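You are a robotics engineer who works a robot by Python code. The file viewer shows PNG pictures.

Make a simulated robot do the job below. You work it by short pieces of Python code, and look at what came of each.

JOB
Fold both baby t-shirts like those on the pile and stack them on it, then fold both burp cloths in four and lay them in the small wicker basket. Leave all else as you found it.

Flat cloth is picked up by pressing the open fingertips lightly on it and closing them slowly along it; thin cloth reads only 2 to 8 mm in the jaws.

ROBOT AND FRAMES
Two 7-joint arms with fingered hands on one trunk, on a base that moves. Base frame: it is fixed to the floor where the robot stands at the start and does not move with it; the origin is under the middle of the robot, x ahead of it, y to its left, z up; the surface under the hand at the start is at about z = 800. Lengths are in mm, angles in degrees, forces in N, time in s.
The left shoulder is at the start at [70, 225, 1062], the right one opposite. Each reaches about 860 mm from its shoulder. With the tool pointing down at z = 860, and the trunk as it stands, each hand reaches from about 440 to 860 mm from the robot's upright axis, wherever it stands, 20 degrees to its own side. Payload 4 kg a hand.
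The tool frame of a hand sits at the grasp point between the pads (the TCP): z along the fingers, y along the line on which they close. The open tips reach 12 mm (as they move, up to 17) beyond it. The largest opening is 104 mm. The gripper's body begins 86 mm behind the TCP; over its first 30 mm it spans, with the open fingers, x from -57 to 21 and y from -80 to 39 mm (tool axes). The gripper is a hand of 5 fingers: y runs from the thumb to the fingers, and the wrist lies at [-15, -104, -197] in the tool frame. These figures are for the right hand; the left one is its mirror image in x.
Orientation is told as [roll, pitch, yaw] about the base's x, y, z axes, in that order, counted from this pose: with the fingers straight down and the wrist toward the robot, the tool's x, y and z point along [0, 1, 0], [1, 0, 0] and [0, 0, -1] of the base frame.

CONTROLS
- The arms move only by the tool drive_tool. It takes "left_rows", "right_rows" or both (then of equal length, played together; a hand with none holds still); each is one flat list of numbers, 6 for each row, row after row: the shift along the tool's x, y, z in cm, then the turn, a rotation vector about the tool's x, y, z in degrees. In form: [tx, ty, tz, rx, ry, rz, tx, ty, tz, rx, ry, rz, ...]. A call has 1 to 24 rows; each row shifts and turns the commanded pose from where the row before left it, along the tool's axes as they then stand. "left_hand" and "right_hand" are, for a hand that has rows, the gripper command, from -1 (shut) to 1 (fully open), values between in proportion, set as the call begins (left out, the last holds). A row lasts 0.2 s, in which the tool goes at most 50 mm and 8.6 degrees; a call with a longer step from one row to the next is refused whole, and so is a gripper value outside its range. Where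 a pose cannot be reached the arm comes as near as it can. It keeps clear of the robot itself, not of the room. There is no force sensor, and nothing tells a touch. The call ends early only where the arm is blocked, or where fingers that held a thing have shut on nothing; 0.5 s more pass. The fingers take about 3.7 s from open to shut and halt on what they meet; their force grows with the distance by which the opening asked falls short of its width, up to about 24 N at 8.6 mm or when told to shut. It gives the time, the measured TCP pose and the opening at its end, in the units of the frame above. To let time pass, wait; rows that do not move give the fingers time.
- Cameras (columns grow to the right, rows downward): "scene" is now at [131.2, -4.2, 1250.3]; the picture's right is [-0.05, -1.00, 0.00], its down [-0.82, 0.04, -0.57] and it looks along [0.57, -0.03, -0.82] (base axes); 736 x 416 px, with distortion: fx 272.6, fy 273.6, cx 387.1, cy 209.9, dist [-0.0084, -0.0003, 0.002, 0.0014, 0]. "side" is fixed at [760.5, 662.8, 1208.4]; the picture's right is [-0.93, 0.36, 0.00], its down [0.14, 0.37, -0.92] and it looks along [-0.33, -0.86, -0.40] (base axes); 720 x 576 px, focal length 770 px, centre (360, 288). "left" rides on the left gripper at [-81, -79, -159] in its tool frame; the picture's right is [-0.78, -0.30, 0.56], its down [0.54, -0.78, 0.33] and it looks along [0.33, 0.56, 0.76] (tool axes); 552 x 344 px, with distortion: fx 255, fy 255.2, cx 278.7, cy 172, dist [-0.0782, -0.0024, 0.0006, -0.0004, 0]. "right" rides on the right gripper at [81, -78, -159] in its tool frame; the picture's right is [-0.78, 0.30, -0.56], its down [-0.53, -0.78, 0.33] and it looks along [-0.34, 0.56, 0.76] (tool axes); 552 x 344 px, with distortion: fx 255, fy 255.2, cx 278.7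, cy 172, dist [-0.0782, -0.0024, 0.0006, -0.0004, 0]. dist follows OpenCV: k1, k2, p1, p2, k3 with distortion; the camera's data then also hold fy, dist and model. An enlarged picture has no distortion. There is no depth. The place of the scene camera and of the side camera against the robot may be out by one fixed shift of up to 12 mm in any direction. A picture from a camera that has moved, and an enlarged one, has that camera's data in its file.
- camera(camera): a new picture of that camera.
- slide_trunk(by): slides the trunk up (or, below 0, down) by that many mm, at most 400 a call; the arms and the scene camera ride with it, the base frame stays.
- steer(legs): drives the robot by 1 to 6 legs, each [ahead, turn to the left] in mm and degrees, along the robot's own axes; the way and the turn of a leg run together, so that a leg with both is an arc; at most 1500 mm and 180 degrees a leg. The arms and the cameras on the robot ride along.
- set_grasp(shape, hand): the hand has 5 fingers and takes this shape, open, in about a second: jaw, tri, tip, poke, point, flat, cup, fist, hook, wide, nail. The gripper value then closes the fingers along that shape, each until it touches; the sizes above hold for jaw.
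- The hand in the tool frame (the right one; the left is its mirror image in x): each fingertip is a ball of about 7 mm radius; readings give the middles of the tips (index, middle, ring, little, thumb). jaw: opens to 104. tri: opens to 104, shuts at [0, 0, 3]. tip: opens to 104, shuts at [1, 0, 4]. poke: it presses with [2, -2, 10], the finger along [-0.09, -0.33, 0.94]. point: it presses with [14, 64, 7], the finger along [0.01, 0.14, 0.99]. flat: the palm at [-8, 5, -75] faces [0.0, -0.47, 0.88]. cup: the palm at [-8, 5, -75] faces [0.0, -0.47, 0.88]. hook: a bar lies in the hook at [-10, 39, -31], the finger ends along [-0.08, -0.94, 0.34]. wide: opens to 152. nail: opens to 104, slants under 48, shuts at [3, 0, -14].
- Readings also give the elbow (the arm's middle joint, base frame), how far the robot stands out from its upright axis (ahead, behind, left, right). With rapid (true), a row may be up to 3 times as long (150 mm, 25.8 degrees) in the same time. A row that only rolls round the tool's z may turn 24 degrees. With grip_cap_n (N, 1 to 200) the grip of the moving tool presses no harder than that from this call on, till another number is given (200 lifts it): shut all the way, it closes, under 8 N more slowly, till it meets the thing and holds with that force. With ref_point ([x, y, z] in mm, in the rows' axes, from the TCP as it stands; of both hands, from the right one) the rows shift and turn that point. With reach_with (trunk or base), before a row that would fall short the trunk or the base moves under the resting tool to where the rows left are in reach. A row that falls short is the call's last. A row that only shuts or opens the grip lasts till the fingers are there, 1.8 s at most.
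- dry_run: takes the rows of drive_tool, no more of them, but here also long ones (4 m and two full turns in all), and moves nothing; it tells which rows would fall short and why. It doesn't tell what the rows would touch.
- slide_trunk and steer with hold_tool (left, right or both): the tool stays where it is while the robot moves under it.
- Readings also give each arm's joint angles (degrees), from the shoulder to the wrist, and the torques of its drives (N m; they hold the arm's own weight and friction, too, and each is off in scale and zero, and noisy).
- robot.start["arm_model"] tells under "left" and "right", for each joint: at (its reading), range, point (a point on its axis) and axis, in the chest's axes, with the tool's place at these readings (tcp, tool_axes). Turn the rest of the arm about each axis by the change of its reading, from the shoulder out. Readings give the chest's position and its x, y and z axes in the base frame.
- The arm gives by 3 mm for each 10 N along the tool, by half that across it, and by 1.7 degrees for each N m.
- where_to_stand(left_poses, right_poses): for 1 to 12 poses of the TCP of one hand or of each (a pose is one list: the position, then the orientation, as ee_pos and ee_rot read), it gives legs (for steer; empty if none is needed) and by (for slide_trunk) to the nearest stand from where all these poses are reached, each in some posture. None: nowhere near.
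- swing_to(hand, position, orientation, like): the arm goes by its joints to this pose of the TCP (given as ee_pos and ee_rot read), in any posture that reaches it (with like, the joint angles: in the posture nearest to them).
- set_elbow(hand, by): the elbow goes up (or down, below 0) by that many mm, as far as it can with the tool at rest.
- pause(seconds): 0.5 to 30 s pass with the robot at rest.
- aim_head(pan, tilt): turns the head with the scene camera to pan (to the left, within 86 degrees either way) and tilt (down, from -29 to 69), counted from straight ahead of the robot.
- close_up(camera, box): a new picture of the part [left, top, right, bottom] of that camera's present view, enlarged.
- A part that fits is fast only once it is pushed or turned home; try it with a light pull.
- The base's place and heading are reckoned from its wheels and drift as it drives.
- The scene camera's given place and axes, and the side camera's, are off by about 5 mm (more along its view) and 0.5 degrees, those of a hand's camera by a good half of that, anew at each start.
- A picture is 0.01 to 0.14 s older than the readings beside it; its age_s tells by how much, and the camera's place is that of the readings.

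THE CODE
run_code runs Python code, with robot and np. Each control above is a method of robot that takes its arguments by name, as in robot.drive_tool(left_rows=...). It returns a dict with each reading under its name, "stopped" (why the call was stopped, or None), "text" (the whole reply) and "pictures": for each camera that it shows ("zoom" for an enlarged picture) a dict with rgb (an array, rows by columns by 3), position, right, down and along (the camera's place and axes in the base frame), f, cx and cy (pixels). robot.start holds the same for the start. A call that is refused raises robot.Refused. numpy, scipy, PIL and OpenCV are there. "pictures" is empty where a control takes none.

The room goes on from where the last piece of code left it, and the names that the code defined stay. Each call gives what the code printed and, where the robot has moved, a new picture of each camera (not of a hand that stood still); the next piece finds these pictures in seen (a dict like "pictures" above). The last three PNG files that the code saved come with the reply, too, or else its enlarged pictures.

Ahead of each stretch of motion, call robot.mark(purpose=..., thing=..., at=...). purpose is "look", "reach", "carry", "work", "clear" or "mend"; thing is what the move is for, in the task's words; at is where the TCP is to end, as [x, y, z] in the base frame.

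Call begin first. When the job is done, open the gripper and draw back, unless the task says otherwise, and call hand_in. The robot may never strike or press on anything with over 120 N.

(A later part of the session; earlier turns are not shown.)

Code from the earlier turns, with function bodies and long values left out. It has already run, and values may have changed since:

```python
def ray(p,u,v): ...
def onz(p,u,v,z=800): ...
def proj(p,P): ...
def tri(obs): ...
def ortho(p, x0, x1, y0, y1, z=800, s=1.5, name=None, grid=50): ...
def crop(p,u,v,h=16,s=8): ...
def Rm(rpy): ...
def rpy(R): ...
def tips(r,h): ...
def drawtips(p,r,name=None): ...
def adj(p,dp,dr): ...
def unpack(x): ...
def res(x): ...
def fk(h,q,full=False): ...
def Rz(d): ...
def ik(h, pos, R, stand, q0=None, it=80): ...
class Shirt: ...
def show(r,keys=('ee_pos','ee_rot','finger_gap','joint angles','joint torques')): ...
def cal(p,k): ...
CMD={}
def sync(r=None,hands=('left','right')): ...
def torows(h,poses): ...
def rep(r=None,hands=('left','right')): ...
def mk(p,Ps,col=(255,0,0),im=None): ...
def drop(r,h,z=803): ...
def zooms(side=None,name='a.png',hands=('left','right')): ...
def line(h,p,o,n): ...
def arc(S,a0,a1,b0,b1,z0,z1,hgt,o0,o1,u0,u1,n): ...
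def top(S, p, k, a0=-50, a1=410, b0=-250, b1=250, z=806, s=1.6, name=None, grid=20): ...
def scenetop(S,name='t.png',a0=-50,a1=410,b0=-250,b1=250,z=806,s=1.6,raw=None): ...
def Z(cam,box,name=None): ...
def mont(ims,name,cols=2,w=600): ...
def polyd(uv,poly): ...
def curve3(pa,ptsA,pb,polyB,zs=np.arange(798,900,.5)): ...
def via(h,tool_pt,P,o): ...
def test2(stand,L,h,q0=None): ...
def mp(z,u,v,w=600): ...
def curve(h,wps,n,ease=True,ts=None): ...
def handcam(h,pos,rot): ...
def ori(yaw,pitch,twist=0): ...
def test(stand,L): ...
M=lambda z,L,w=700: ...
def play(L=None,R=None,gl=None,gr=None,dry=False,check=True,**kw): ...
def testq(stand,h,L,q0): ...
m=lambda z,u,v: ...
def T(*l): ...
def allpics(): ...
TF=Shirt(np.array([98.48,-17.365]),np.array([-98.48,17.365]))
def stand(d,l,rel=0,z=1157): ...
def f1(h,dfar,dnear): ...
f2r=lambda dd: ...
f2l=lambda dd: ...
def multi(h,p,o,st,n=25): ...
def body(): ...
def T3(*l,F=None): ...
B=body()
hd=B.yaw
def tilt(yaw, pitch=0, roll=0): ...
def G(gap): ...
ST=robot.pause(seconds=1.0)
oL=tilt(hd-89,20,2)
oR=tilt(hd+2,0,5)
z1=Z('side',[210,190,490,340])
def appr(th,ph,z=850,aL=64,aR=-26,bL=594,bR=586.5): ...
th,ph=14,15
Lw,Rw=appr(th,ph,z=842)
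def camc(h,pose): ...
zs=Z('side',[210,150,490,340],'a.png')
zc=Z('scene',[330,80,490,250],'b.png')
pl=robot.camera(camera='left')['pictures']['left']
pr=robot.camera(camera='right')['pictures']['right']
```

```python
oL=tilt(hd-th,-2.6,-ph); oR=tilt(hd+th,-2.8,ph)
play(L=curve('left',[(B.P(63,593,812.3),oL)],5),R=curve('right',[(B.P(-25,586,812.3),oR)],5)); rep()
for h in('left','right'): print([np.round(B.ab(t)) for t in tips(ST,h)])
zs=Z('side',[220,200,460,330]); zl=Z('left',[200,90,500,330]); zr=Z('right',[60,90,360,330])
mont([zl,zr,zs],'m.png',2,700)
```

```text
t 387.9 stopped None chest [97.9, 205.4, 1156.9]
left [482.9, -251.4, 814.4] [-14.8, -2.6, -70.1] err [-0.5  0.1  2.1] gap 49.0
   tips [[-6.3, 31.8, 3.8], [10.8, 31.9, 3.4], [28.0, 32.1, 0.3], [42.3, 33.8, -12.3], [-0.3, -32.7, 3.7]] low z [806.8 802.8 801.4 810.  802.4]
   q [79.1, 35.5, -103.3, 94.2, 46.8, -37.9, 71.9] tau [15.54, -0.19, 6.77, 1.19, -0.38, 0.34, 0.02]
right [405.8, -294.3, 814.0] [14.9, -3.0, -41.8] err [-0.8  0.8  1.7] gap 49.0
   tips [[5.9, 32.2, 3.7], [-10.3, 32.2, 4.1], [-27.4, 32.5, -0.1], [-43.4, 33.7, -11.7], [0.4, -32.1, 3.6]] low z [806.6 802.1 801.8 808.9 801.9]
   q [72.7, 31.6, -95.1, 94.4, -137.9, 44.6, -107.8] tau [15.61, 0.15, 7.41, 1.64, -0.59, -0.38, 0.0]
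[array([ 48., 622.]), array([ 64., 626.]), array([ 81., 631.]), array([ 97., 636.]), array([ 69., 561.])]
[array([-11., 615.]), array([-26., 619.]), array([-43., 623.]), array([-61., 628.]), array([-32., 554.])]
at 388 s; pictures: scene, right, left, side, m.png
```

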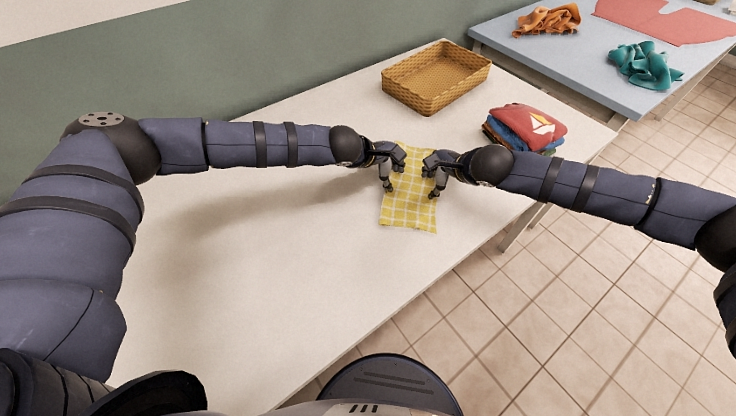

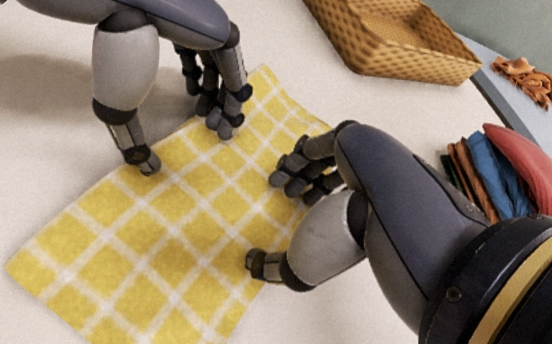

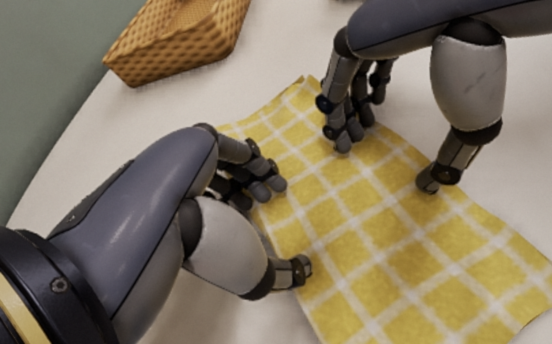

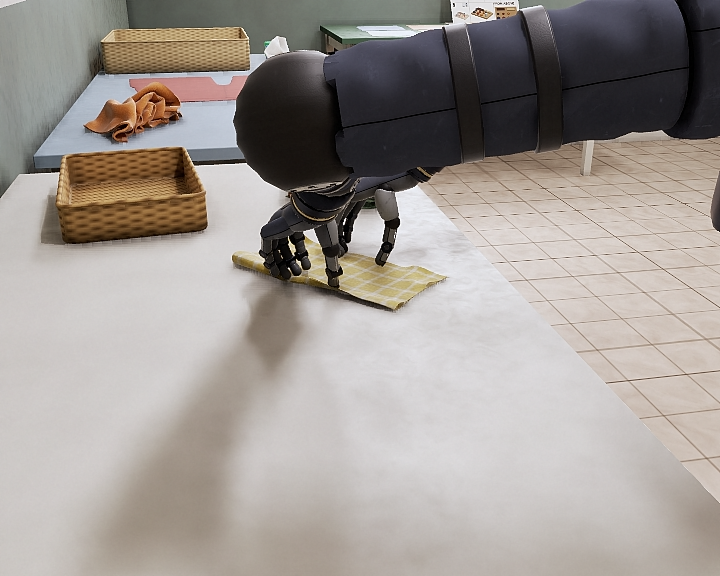

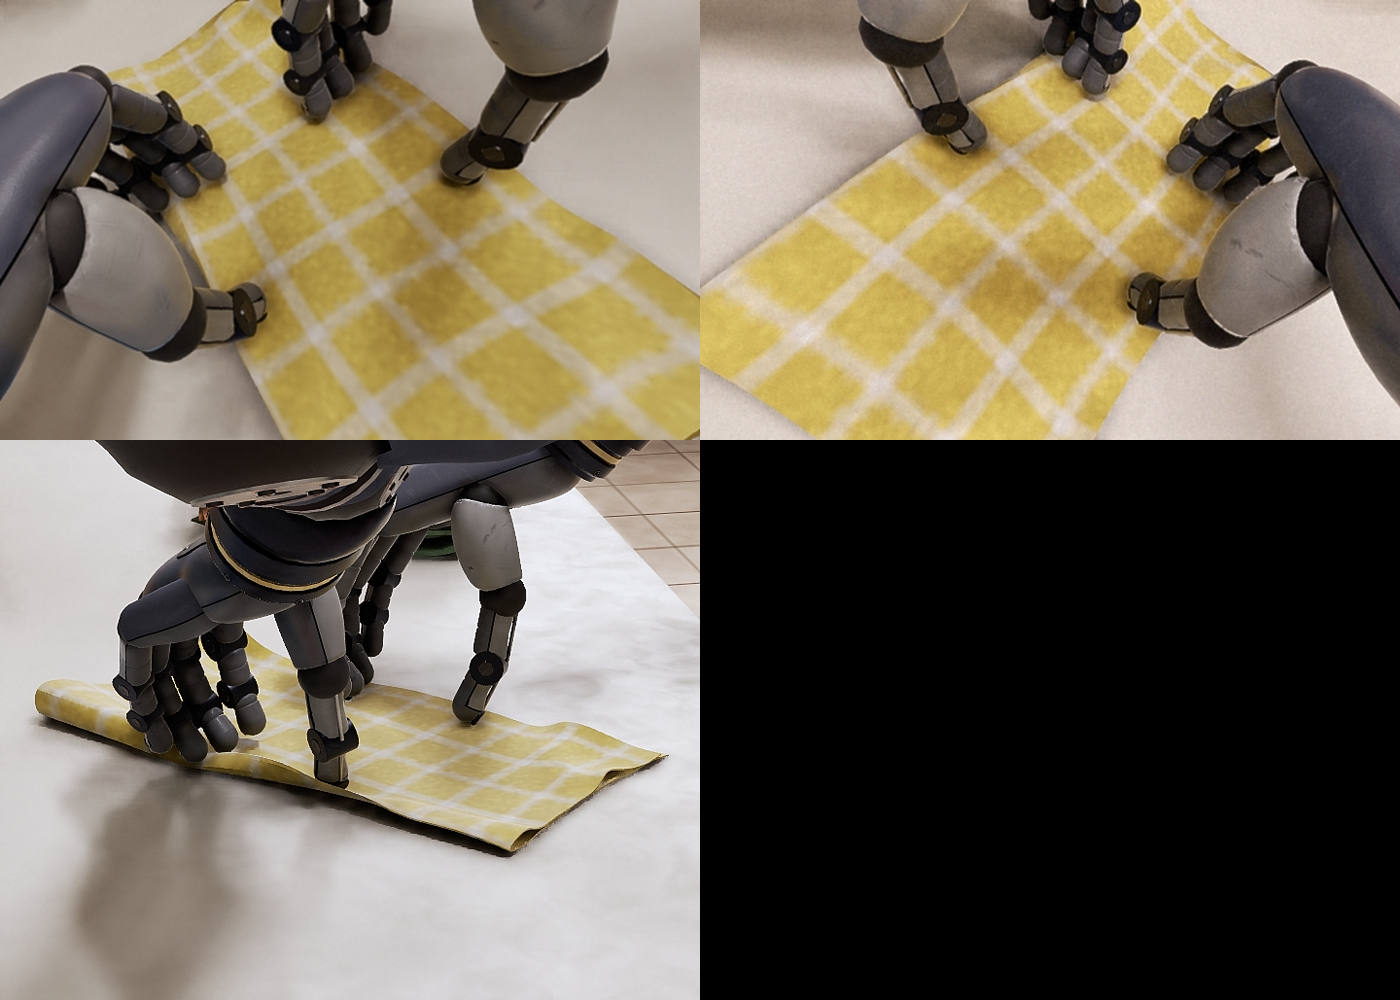

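```python
robot.mark(purpose='work',thing='yellow burp cloth',at=list(B.P(62,592,980)))
oL=tilt(hd-th,-6.5,-ph); oR=tilt(hd+th,-6.5,ph)
Lw=line('left',B.P(62,593,812.3),oL,9); Rw=line('right',B.P(-24,586,812.3),oR,9); Lw+=Lw[-1:]*2; Rw+=Rw[-1:]*2
play(L=Lw,R=Rw,gl=0,gr=0); rep()
zs=Z('side',[220,200,460,330]); zl=Z('left',[200,90,500,330]); zr=Z('right',[60,90,360,330]); zc=Z('scene',[360,130,465,240])
mont([zl,zr,zs,zc],'m.png',2,700)
```

```text
t 390.6 stopped None chest [97.5, 205.7, 1156.9]
left [481.3, -251.0, 816.0] [-14.9, -6.6, -70.0] err [-1.3  1.1  3.7] gap 0.0
   tips [[-7.1, 3.8, 4.4], [10.4, 5.4, 3.8], [27.8, 0.6, 1.6], [43.4, 2.1, -11.7], [-0.1, -7.7, 3.4]] low z [807.  803.3 800.4 809.4 804.9]
   q [76.2, 37.1, -101.1, 96.8, 37.8, -37.8, 76.7] tau [14.52, 0.82, 5.3, 0.8, -0.26, 0.03, -0.07]
right [406.4, -293.1, 815.9] [15.2, -6.8, -41.7] err [-1.1  1.4  3.6] gap 0.0
   tips [[6.5, 1.3, 4.1], [-8.8, 3.1, 4.9], [-27.3, 0.6, 0.1], [-43.7, 1.3, -11.8], [0.7, -10.9, 4.0]] low z [806.8 802.3 801.8 809.  804. ]
   q [70.6, 32.8, -94.0, 96.5, -145.0, 43.8, -104.3] tau [14.4, 1.24, 5.88, 1.78, -0.25, -0.11, -0.22]
at 391 s; pictures: scene, right, left, side, m.png
```

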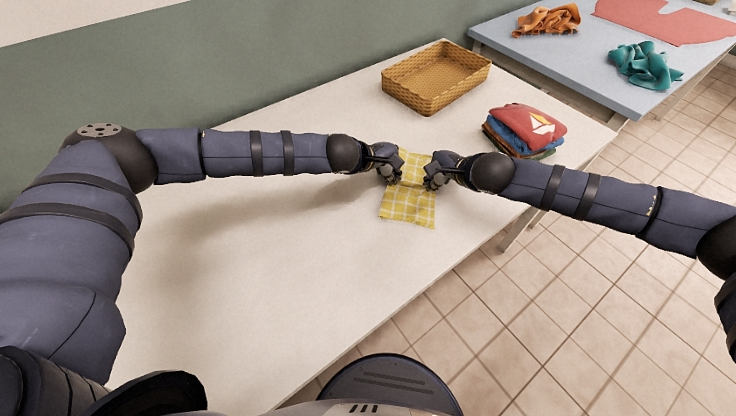

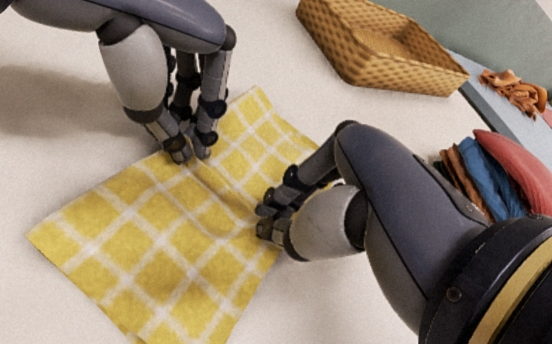

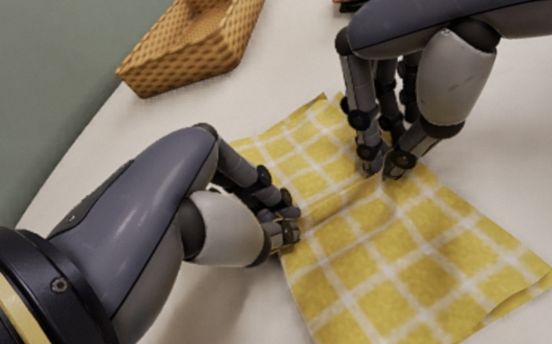

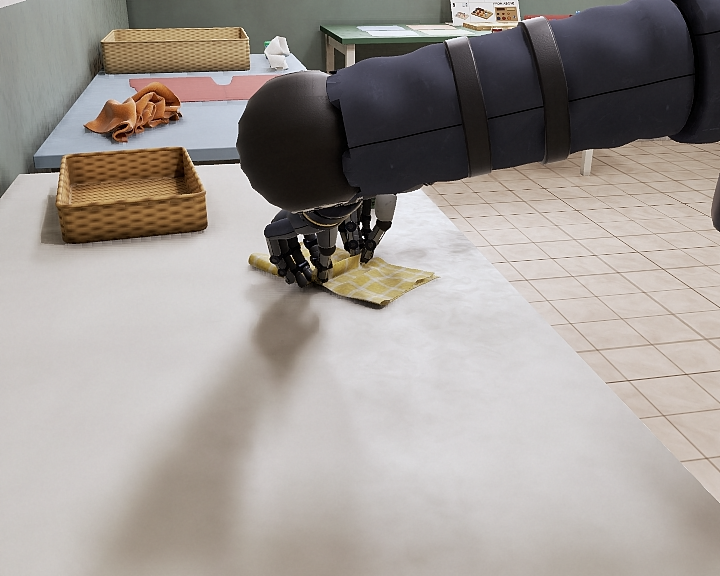

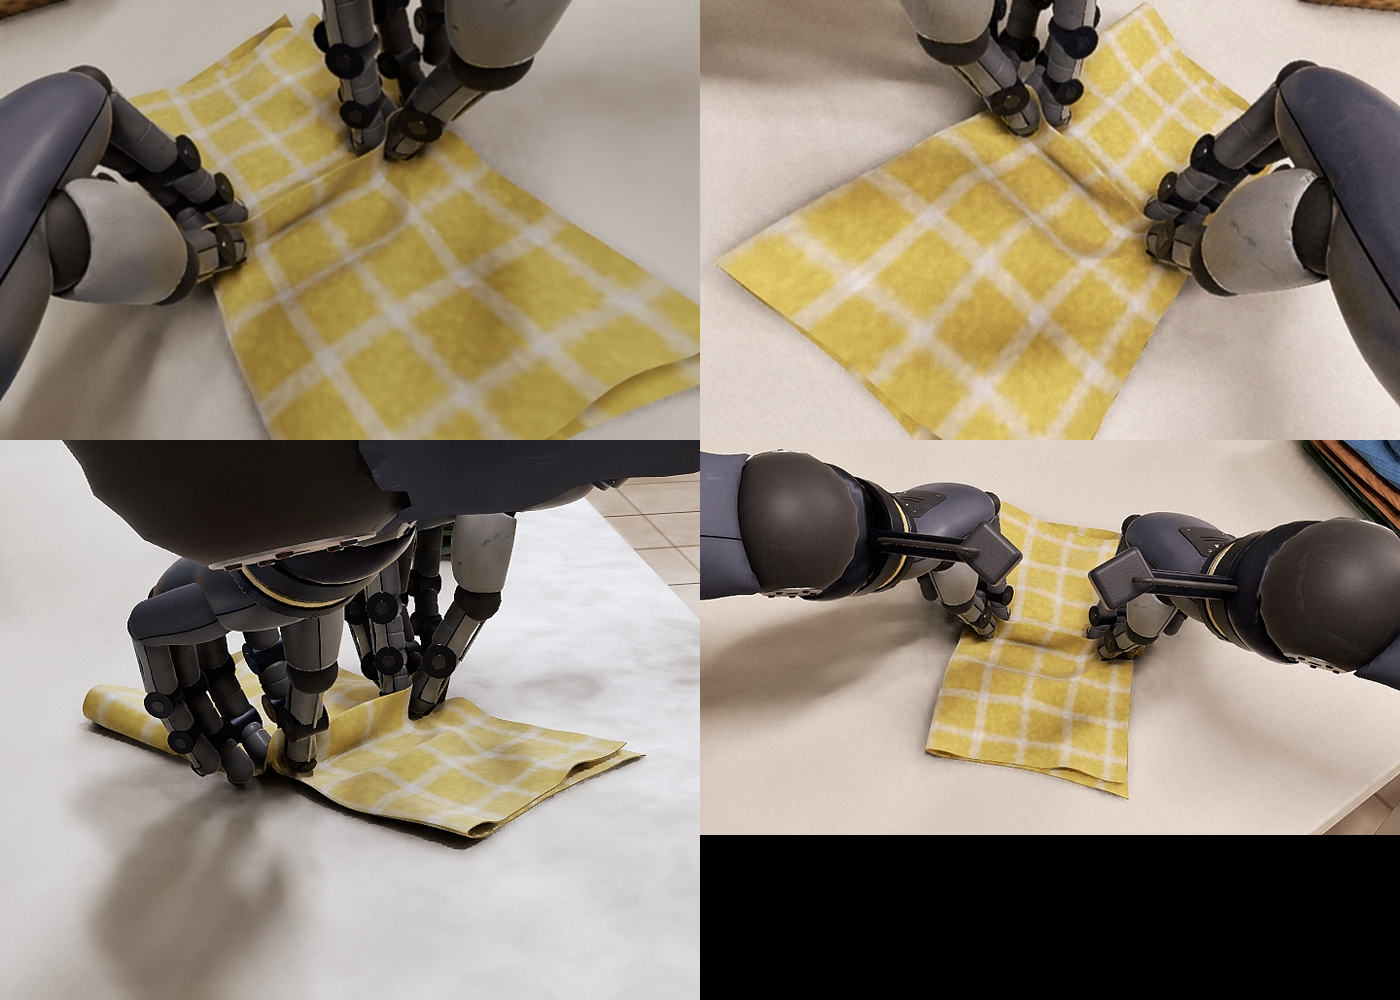

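```python
oL=tilt(hd-th,-3,-ph); oR=tilt(hd+th,-3,ph)
play(L=curve('left',[(B.P(61,591,868),oL)],7),R=curve('right',[(B.P(-23,586,868),oR)],7)); rep()
zs=Z('side',[220,180,460,330]); zl=Z('left',[200,90,500,330]); zr=Z('right',[60,90,360,330]); zc=Z('scene',[360,130,465,240])
mont([zl,zr,zs,zc],'m.png',2,700)
```

```text
t 392.6 stopped None chest [98.2, 205.1, 1156.2]
left [479.9, -250.3, 869.0] [-15.0, -3.1, -69.7] err [-0.7  0.7  1. ] gap 0.0
   tips [[-7.1, 3.8, 4.4], [10.5, 3.2, 3.2], [27.8, 0.6, 1.6], [43.4, 2.1, -11.7], [-1.4, -7.6, 4.0]] low z [859.8 856.4 853.3 862.2 858.1]
   q [84.9, 37.5, -102.0, 99.4, 52.0, -42.3, 71.1] tau [16.94, -0.36, 7.71, 0.44, -0.47, 0.53, -0.05]
right [407.3, -292.6, 868.9] [15.1, -3.1, -41.9] err [-1.   1.3  0.9] gap 0.0
   tips [[7.5, 2.2, 3.4], [-7.9, 3.6, 5.2], [-27.3, 0.6, 0.1], [-43.7, 1.3, -11.8], [0.4, -8.2, 4.4]] low z [860.7 855.  854.7 862.  857.3]
   q [78.1, 33.0, -93.1, 98.6, -131.8, 49.4, -109.4] tau [17.13, -0.17, 8.45, 0.91, -0.54, -0.47, -0.07]
at 393 s; pictures: scene, right, left, side, m.png
```

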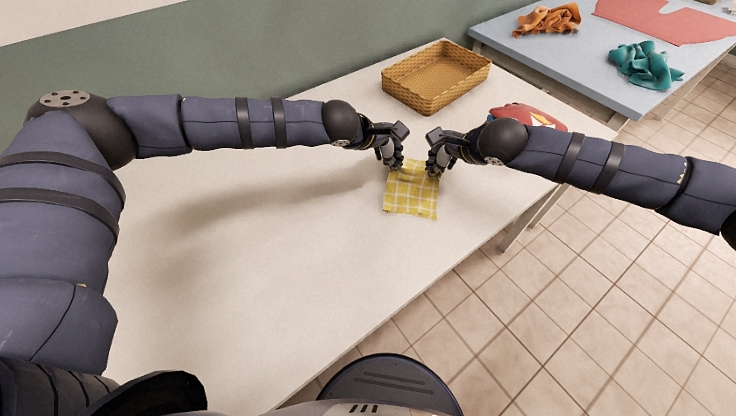

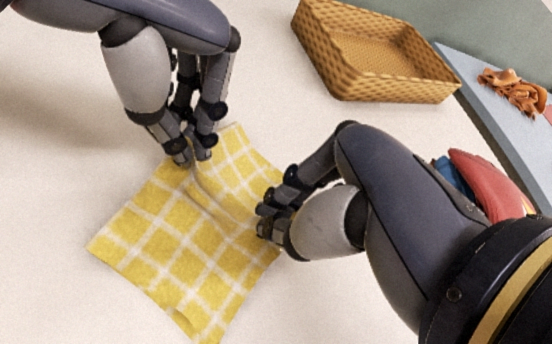

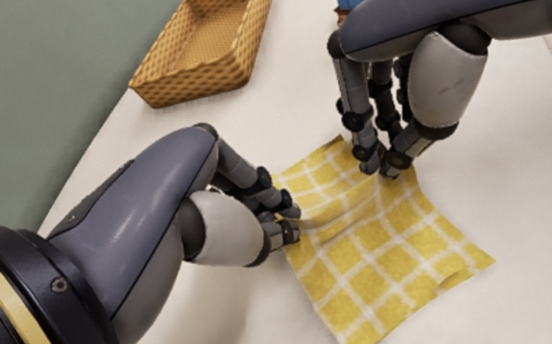

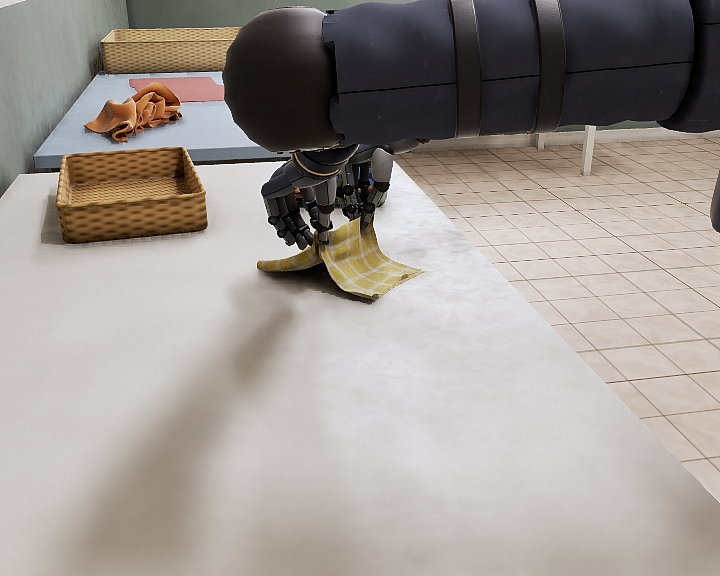

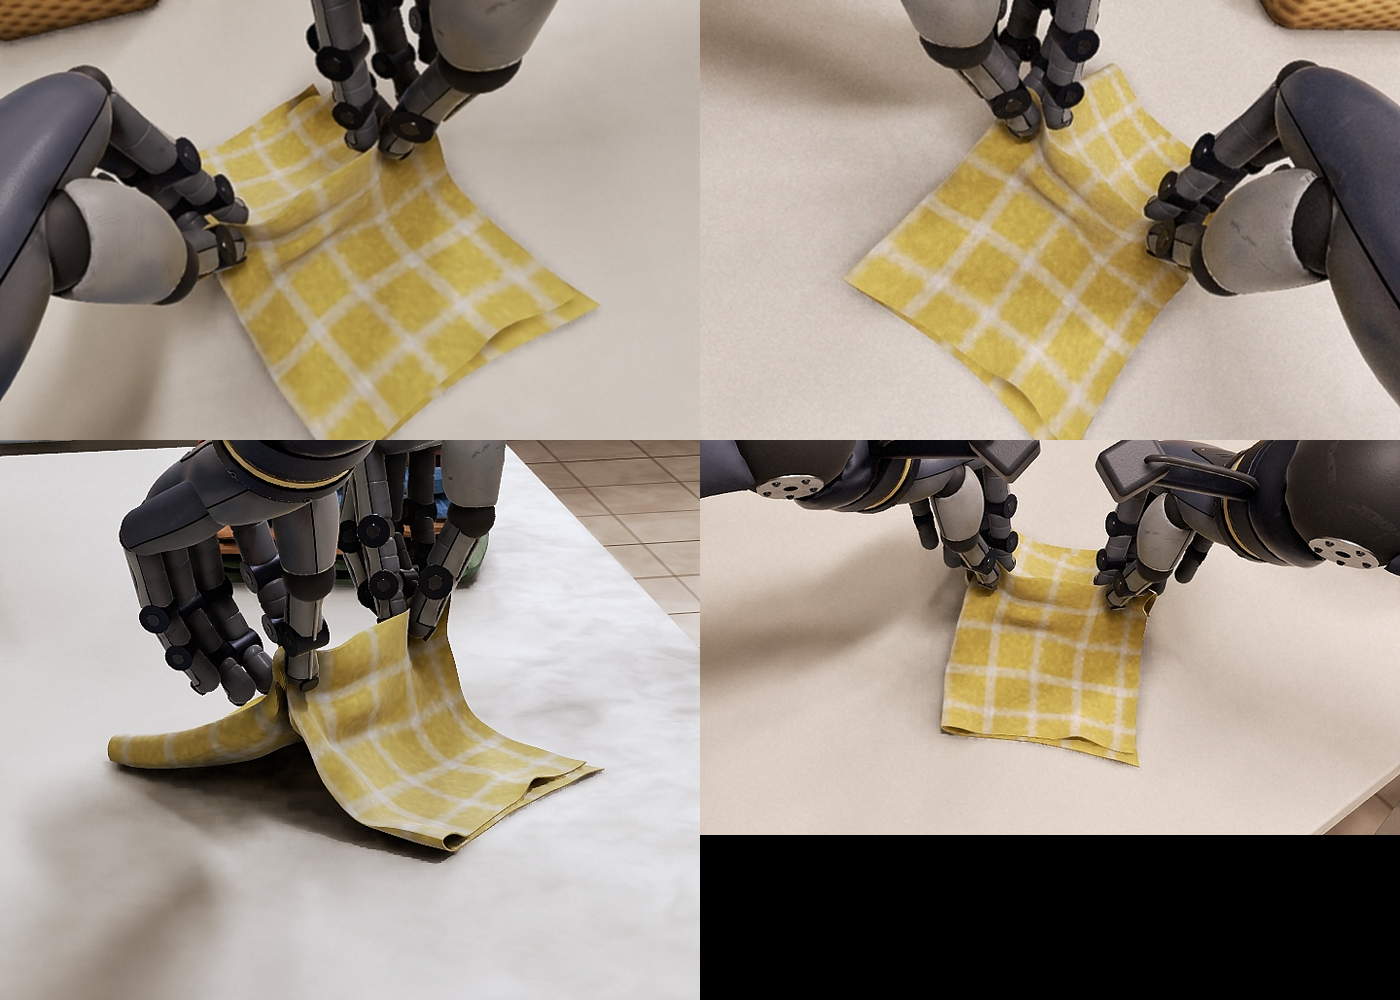

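```python
robot.mark(purpose='work',thing='yellow burp cloth',at=list(B.P(42,620,1065)))
oL=tilt(hd-th,-4,-ph); oR=tilt(hd+th,-4,ph)
play(L=curve('left',[(B.P(61,590,945),oL),(B.P(42,610,1065),oL)],14,ts=[0,.5,1]),R=curve('right',[(B.P(-23,587,945),oR),(B.P(-42,610,1065),oR)],14,ts=[0,.5,1])); rep()
zs=Z('side',[240,40,460,230]); zl=Z('left',[200,90,500,330]); zr=Z('right',[60,90,360,330]); zc=Z('scene',[360,50,490,190])
mont([zl,zr,zs,zc],'m.png',2,700)
zb=Z('scene',[370,25,510,125],'b.png')
```

```text
t 395.9 stopped None chest [98.3, 204.9, 1155.5]
left [474.8, -276.5, 1065.5] [-15.1, -4.0, -69.7] err [-0.8  0.9  0.5] gap 0.0
   tips [[-7.1, 3.8, 4.4], [10.5, 3.2, 3.2], [27.8, 0.6, 1.6], [43.4, 2.1, -11.7], [-1.4, -7.6, 4.0]] low z [1056.4 1052.9 1049.8 1058.6 1054.5]
   q [104.8, 34.4, -94.7, 95.7, 78.3, -55.7, 58.9] tau [17.21, -1.59, 7.63, -1.34, -0.56, 0.77, 0.04]
right [404.8, -322.6, 1066.1] [15.1, -4.1, -41.9] err [-1.2  1.9  1.1] gap 0.0
   tips [[7.5, 2.2, 3.4], [-7.9, 3.6, 5.2], [-27.3, 0.6, 0.1], [-43.7, 1.3, -11.8], [0.4, -8.2, 4.4]] low z [1057.9 1052.3 1052.  1059.2 1054.4]
   q [96.9, 34.5, -83.9, 95.9, -106.6, 62.3, -123.2] tau [17.53, 0.25, 8.37, -0.62, -0.54, -0.6, -0.05]
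at 396 s; pictures: scene, right, left, side, m.png, b.png
```

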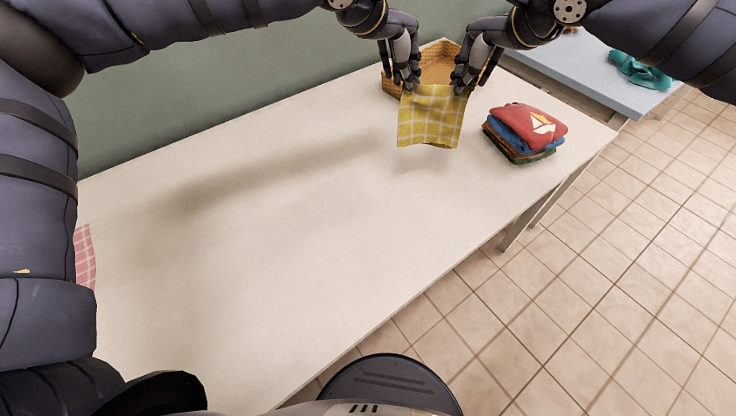

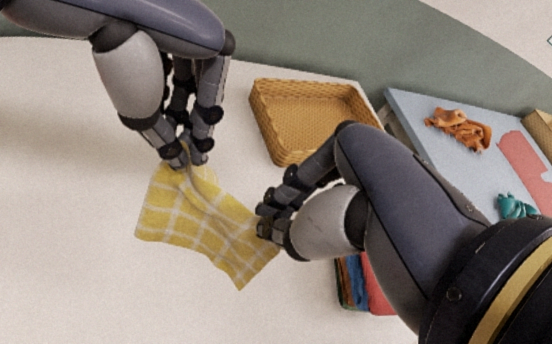

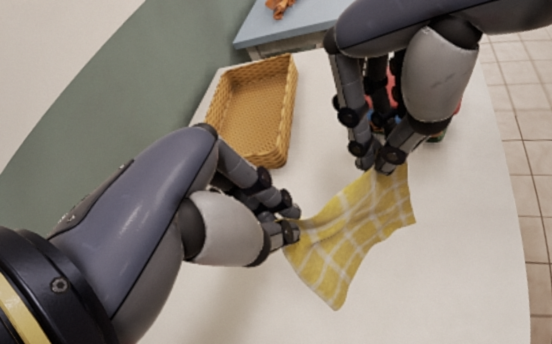

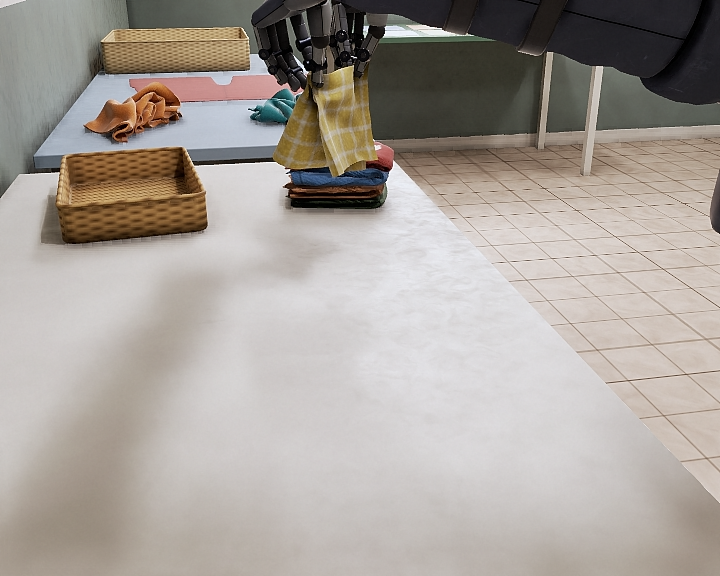

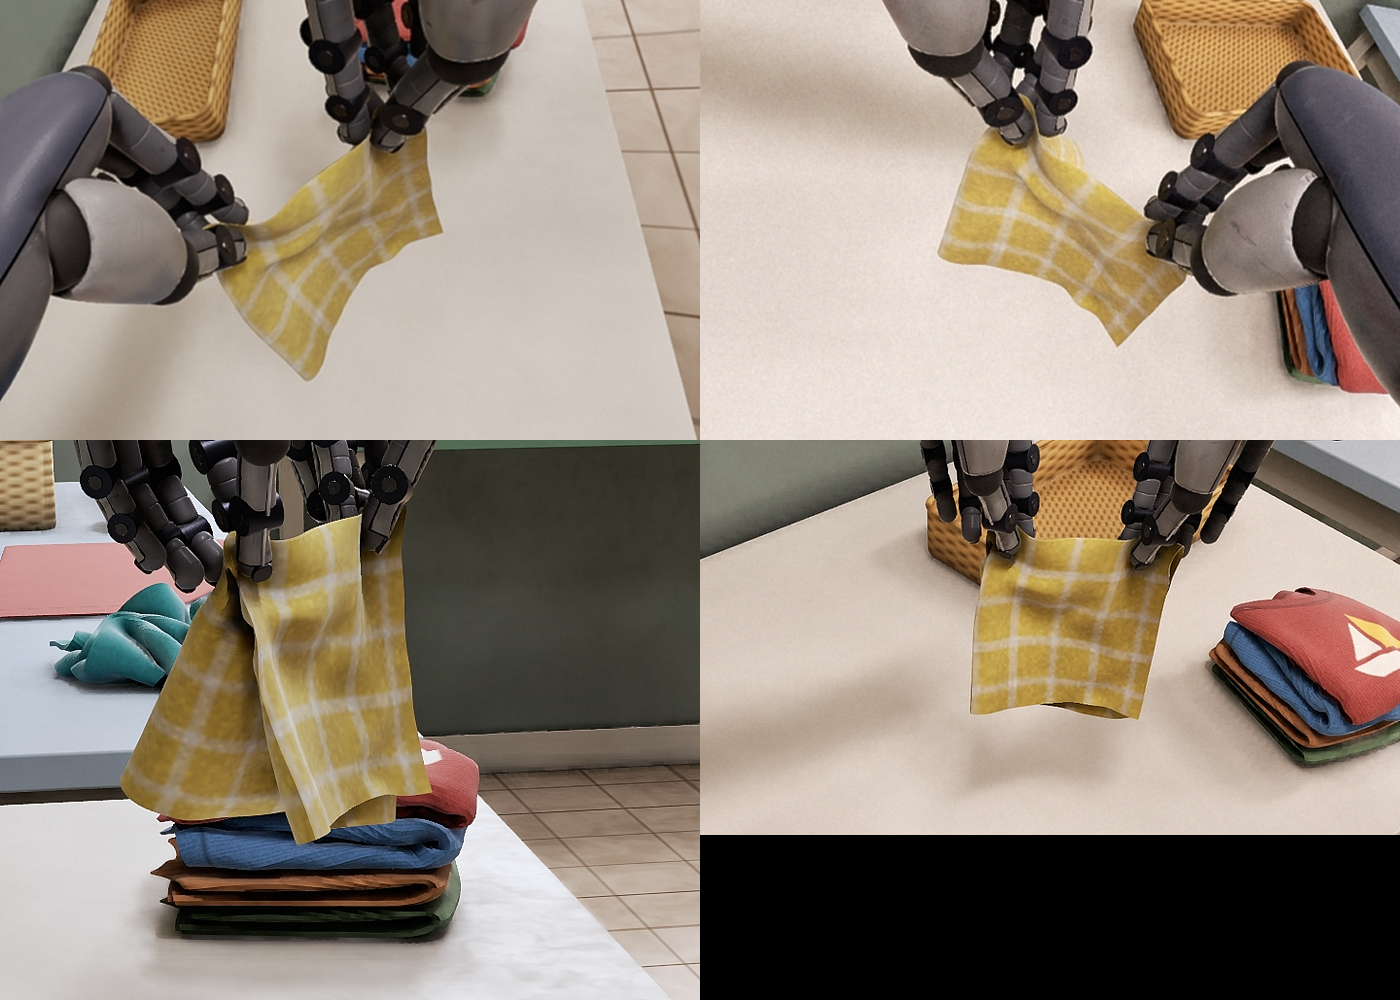

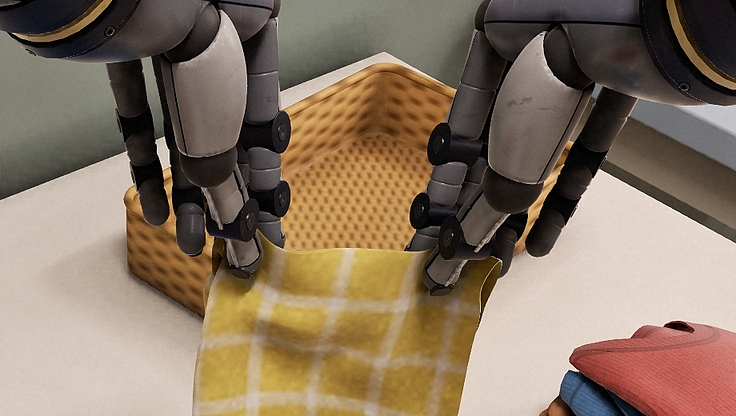

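```python
pl=seen['left']; pr=seen['right']
zl=Z('left',[190,45,310,175]); zr=Z('right',[240,70,390,175])
t1=top(TF,zl,'left',-760,-340,630,950,860,1.6); t2=top(TF,zr,'right',-760,-340,630,950,860,1.6)
t3=top(TF,zl,'left',-760,-340,630,950,806,1.6); t4=top(TF,zr,'right',-760,-340,630,950,806,1.6)
mont([t1,t2,t3,t4],'t.png',2,672)
s_=cal(zs,'side'); c_=cal(zc,'scene'); kx=720/700; ky=736/700
T3((s_,300*kx,(843-440)*kx),(c_,(972-700)*ky,(714-440)*ky)); T3((s_,431*kx,(793-440)*kx),(c_,(1139-700)*ky,(718-440)*ky))
```

```text
ab [ 57. 565.] z 947 [1.3, 1.3]
ab [-67. 582.] z 942 [0.3, 0.3]
at 396 s; pictures: t.png
```

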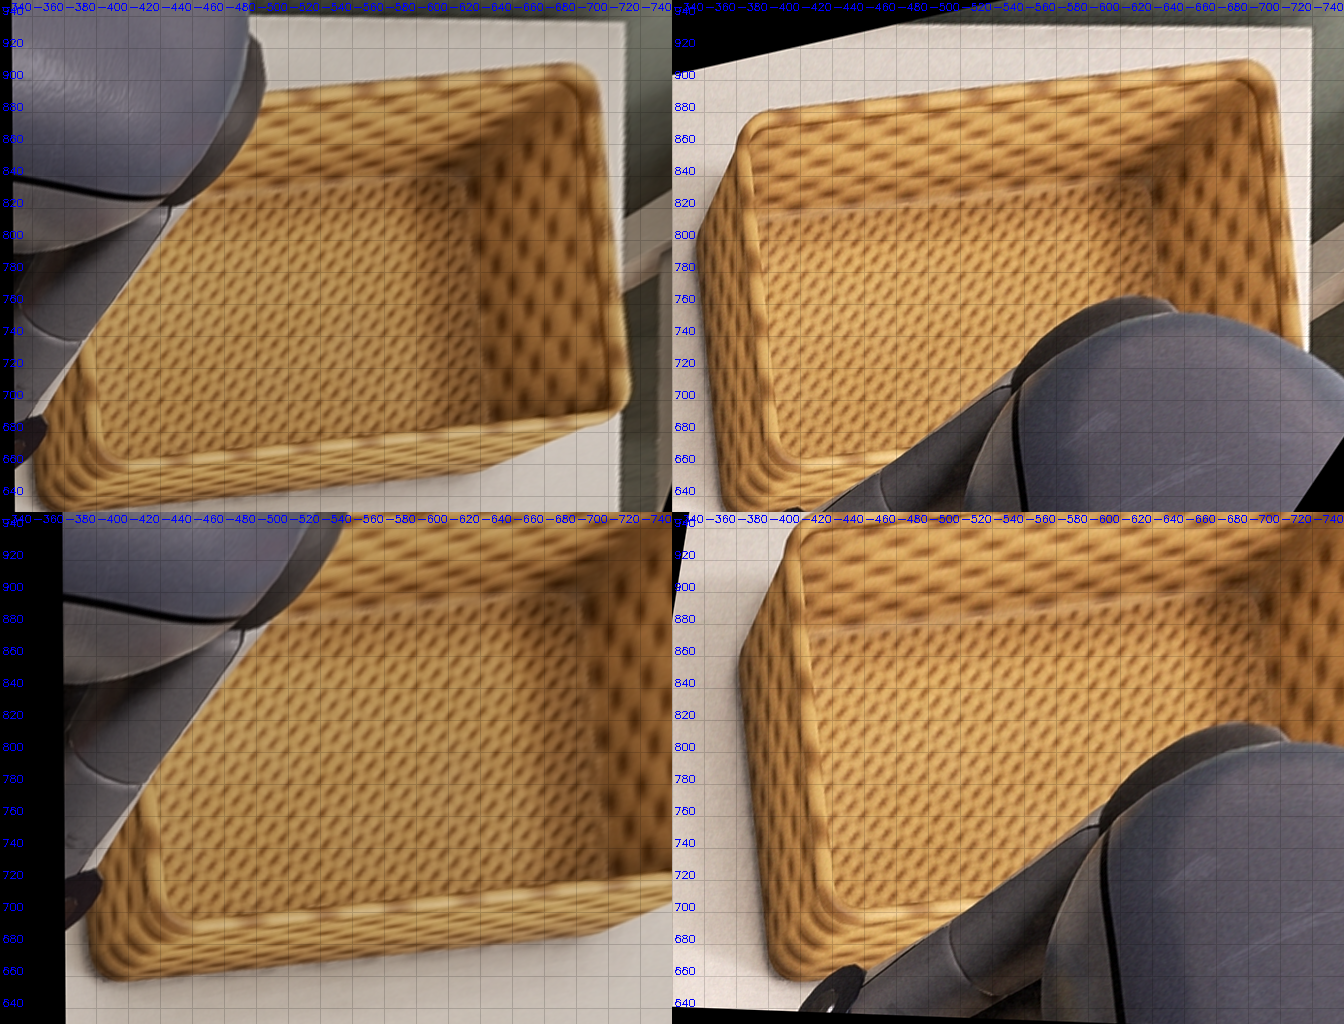

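```python
def frame(C,yaw):
    u=np.array([np.cos(np.radians(yaw)),np.sin(np.radians(yaw))])*100
    return Shirt(np.array(C[:2])+u,np.array(C[:2])-u)
K=frame(TF.P(-557,783,0),-4)
lay=[(-190,1060,-4),(-140,950,10),(-50,925,18),(10,880,20),(48,825,20)]
for d,l,rel in ((135,-430,-5),(135,-430,6),(150,-440,0),(150,-400,-10)):
    st=stand(d,l,rel)
    print('leg dist',round(np.hypot(298-d,-747-l)))
    testq(st,'left',[(K.P(42,b,z),tilt(K.yaw-th,p,-ph)) for b,z,p in lay],ST['left_joint angles'])
    testq(st,'right',[(K.P(-42,b,z),tilt(K.yaw+th,p,ph)) for b,z,p in lay],ST['right_joint angles'])
print(ST['stands out'],TF.ab(np.array(ST['chest position'])),ST['robot x, y, heading'])
pl=cal(zl,'left')
p=cal(robot.camera(camera='scene')['pictures']['scene'],'scene')
print('leg foot',TF.ab(onz(p,502,252,0)))
```

```text
leg dist 356
(58, -447, -15, 1157) 26(j4) | 41(j4) | 38(j2) | 30(j2) | 19(j2) [ 76.  -4. -81.  26.  78. -61.  33.]
(58, -447, -15, 1157) 21(j4) | 28(j7) | 14(j7) | !7 1(j7) | !90 1(j7) [  77.    7.  -80.   25.  -88.   65. -171.]
leg dist 356
(58, -447, -4, 1157) 30(j2) | 28(j2) | 20(j2) | 5(j2) | !109 11(j2) [  79.  -12. -102.   29.  103.  -53.   27.]
(58, -447, -4, 1157) 13(j4) | 30(j4) | 19(j7) | 8(j7) | !18 1(j7) [  74.   28.  -78.   43.  -89.   65. -171.]
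leg dist 341
(71, -459, -10, 1157) 26(j4) | 38(j2) | 33(j2) | 25(j2) | 13(j2) [ 77. -10. -81.  22.  79. -61.  30.]
(71, -459, -10, 1157) 14(j4) | 31(j4) | 20(j7) | 8(j7) | !21 1(j7) [  75.   18.  -80.   38.  -89.   65. -171.]
leg dist 377
(78, -420, -20, 1157) 24(j4) | 38(j4) | 42(j2) | 36(j2) | 29(j2) [ 76.   6. -83.  43.  75. -62.  46.]
(78, -420, -20, 1157) 23(j4) | 23(j7) | 9(j7) | !23 1(j7) | !150 1(j7) [  78.   -1.  -79.   19.  -86.   67. -171.]
[660.0, 270.0, 460.0, 460.0] [218.85691676  61.2254031 ] [96.1, 203.4, -55.9]
leg foot [-748.3450258   298.58199844]
at 396 s; pictures: none, as the robot has not moved
```

```python
lay=[(-85,1000,8),(-80,945,17),(-40,918,15),(0,885,10),(42,825,3),(55,830,3)]
for d,l,rel,cz in ((140,-440,0,1157),(150,-440,0,1157),(150,-440,0,1100),(150,-420,-4,1157),(160,-430,0,1157)):
    st=stand(d,l,rel,cz)
    print('leg dist',round(np.hypot(298-d,-747-l)))
    testq(st,'left',[(K.P(42,b,z),tilt(K.yaw-th,p,-ph)) for b,z,p in lay],ST['left_joint angles'])
    testq(st,'right',[(K.P(-42,b,z),tilt(K.yaw+th,p,ph)) for b,z,p in lay],ST['right_joint angles'])
```

```text
leg dist 345
(61, -458, -10, 1157) 37(j2) | 35(j2) | 33(j2) | 31(j2) | 28(j2) | 26(j2) [ 72.   3. -81.  50.  57. -50.  50.]
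(61, -458, -10, 1157) 26(j7) | 23(j7) | 18(j7) | 12(j7) | 3(j7) | !5 1(j7) [  74.   29.  -83.   57.  -90.   45. -171.]
leg dist 341
(71, -459, -10, 1157) 38(j2) | 35(j2) | 33(j2) | 32(j2) | 29(j2) | 27(j2) [ 72.   4. -82.  54.  55. -51.  53.]
(71, -459, -10, 1157) 28(j7) | 25(j7) | 19(j7) | 14(j7) | 5(j7) | 2(j7) [  74.   31.  -85.   61.  -91.   44. -170.]
leg dist 341
(71, -459, -10, 1100) 37(j2) | 35(j2) | 33(j2) | 32(j2) | 31(j2) | 29(j2) [ 78.   6. -83.  59.  60. -56.  55.]
(71, -459, -10, 1100) 27(j7) | 25(j7) | 20(j7) | 15(j7) | 8(j7) | 6(j7) [  79.   33.  -85.   65.  -91.   50. -166.]
leg dist 359
(75, -440, -14, 1157) 40(j2) | 38(j2) | 36(j2) | 35(j2) | 33(j2) | 31(j2) [ 72.   8. -82.  58.  53. -52.  58.]
(75, -440, -14, 1157) 23(j7) | 20(j7) | 15(j7) | 9(j7) | !8 1(j7) | !18 1(j7) [  73.   26.  -81.   54.  -90.   47. -171.]
leg dist 346
(83, -451, -10, 1157) 37(j2) | 34(j2) | 33(j2) | 31(j2) | 29(j2) | 27(j2) [ 72.   4. -82.  57.  53. -52.  56.]
(83, -451, -10, 1157) 27(j7) | 25(j7) | 20(j7) | 15(j7) | 6(j7) | 4(j7) [  74.   34.  -86.   64.  -91.   44. -168.]
at 396 s; pictures: none, as the robot has not moved
```

```python
robot.mark(purpose='carry',thing='yellow burp cloth',at=list(K.P(42,42,825)))
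ST=robot.steer(legs=[[0,-41.8],[570,0],[124,91]]); sync(); rep()
B=body(); hd=B.yaw
print(TF.ab(np.array(ST['chest position'])),ST['robot x, y, heading'],K.ab(CMD['left'][0]),K.ab(CMD['right'][0]))
zs=Z('side',[40,40,340,260],'a.png')
```

```text
t 406.0 stopped None chest [78.3, -463.1, 1155.5]
left [689.0, -459.4, 1065.1] [-15.1, -4.0, -17.4] err [0. 0. 0.] gap 0.0
   tips [[-7.1, 3.8, 4.4], [11.8, 3.8, 5.0], [27.8, 0.6, 1.6], [43.4, 2.1, -11.7], [0.6, -7.1, 3.7]] low z [1056.  1050.5 1049.4 1058.2 1053.9]
   q [104.6, 34.5, -94.5, 95.8, 78.1, -55.7, 59.0] tau [17.83, -1.45, 8.16, -1.54, -0.53, 0.46, -0.02]
right [683.2, -542.8, 1065.7] [15.1, -4.0, 10.4] err [0. 0. 0.] gap 0.0
   tips [[7.5, 2.2, 3.4], [-7.9, 3.6, 5.2], [-27.3, 0.6, 0.1], [-43.7, 1.3, -11.8], [-0.1, -8.1, 4.0]] low z [1057.5 1051.9 1051.6 1058.8 1054.3]
   q [96.9, 34.4, -83.8, 95.9, -106.6, 62.4, -123.1] tau [17.26, -0.01, 8.4, -0.93, -0.58, -0.63, -0.08]
[-442.46732332  157.52830791] [78.3, -463.2, -3.6] [225.57803121  -1.11853835] [141.97660187  -1.08671993]
at 406 s; pictures: scene, right, left, side, a.png
```

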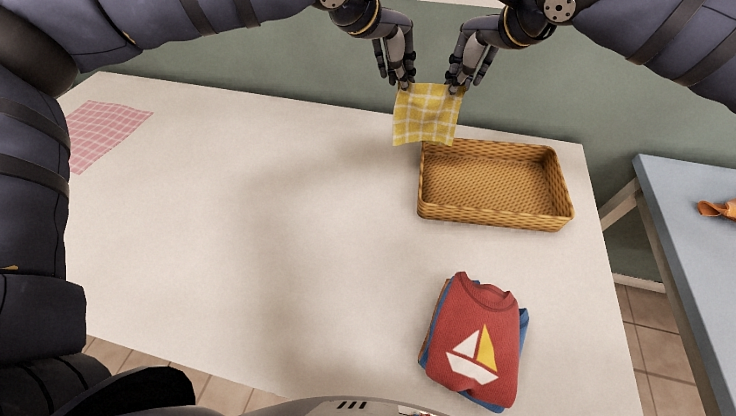

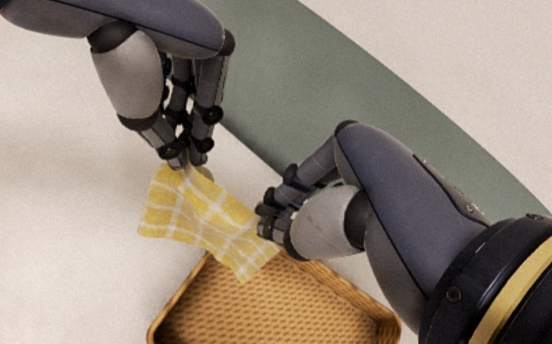

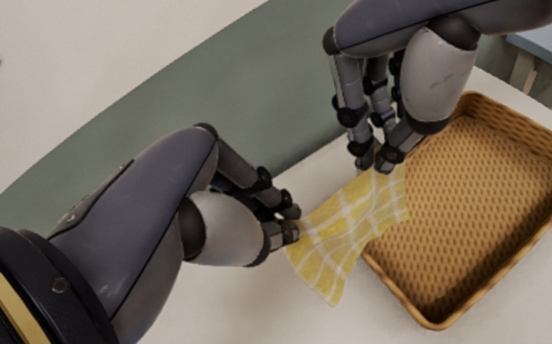

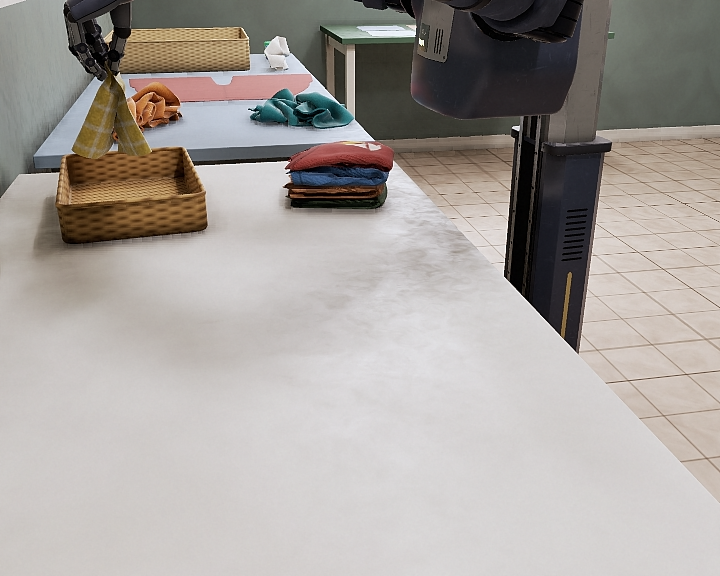

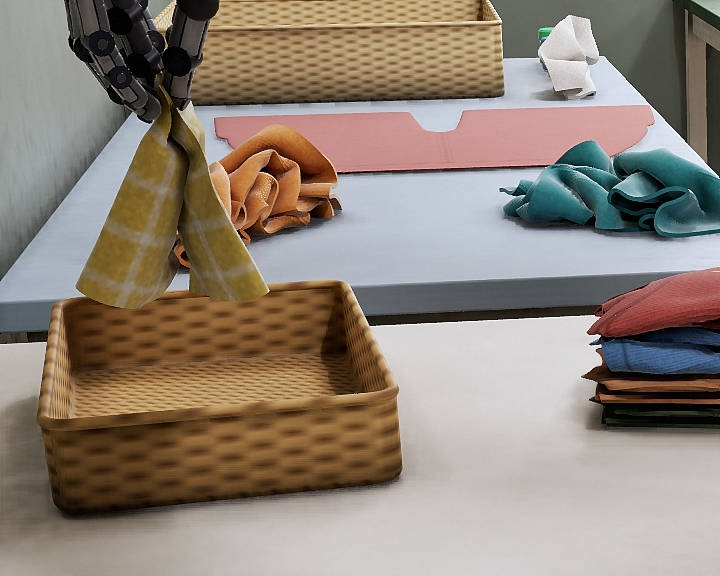

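```python
zb=Z('scene',[400,125,590,245]); zl=Z('left',[350,80,552,340]); zr=Z('right',[140,240,410,344])
mont([top(K,zb,'scene',-200,200,-150,150,860,1.7),top(K,zb,'scene',-200,200,-150,150,806,1.7),top(K,zl,'left',-200,200,-150,150,860,1.7),top(K,zl,'left',-200,200,-150,150,806,1.7)],'t.png',2,680)
```

```text
at 406 s; pictures: t.png
```

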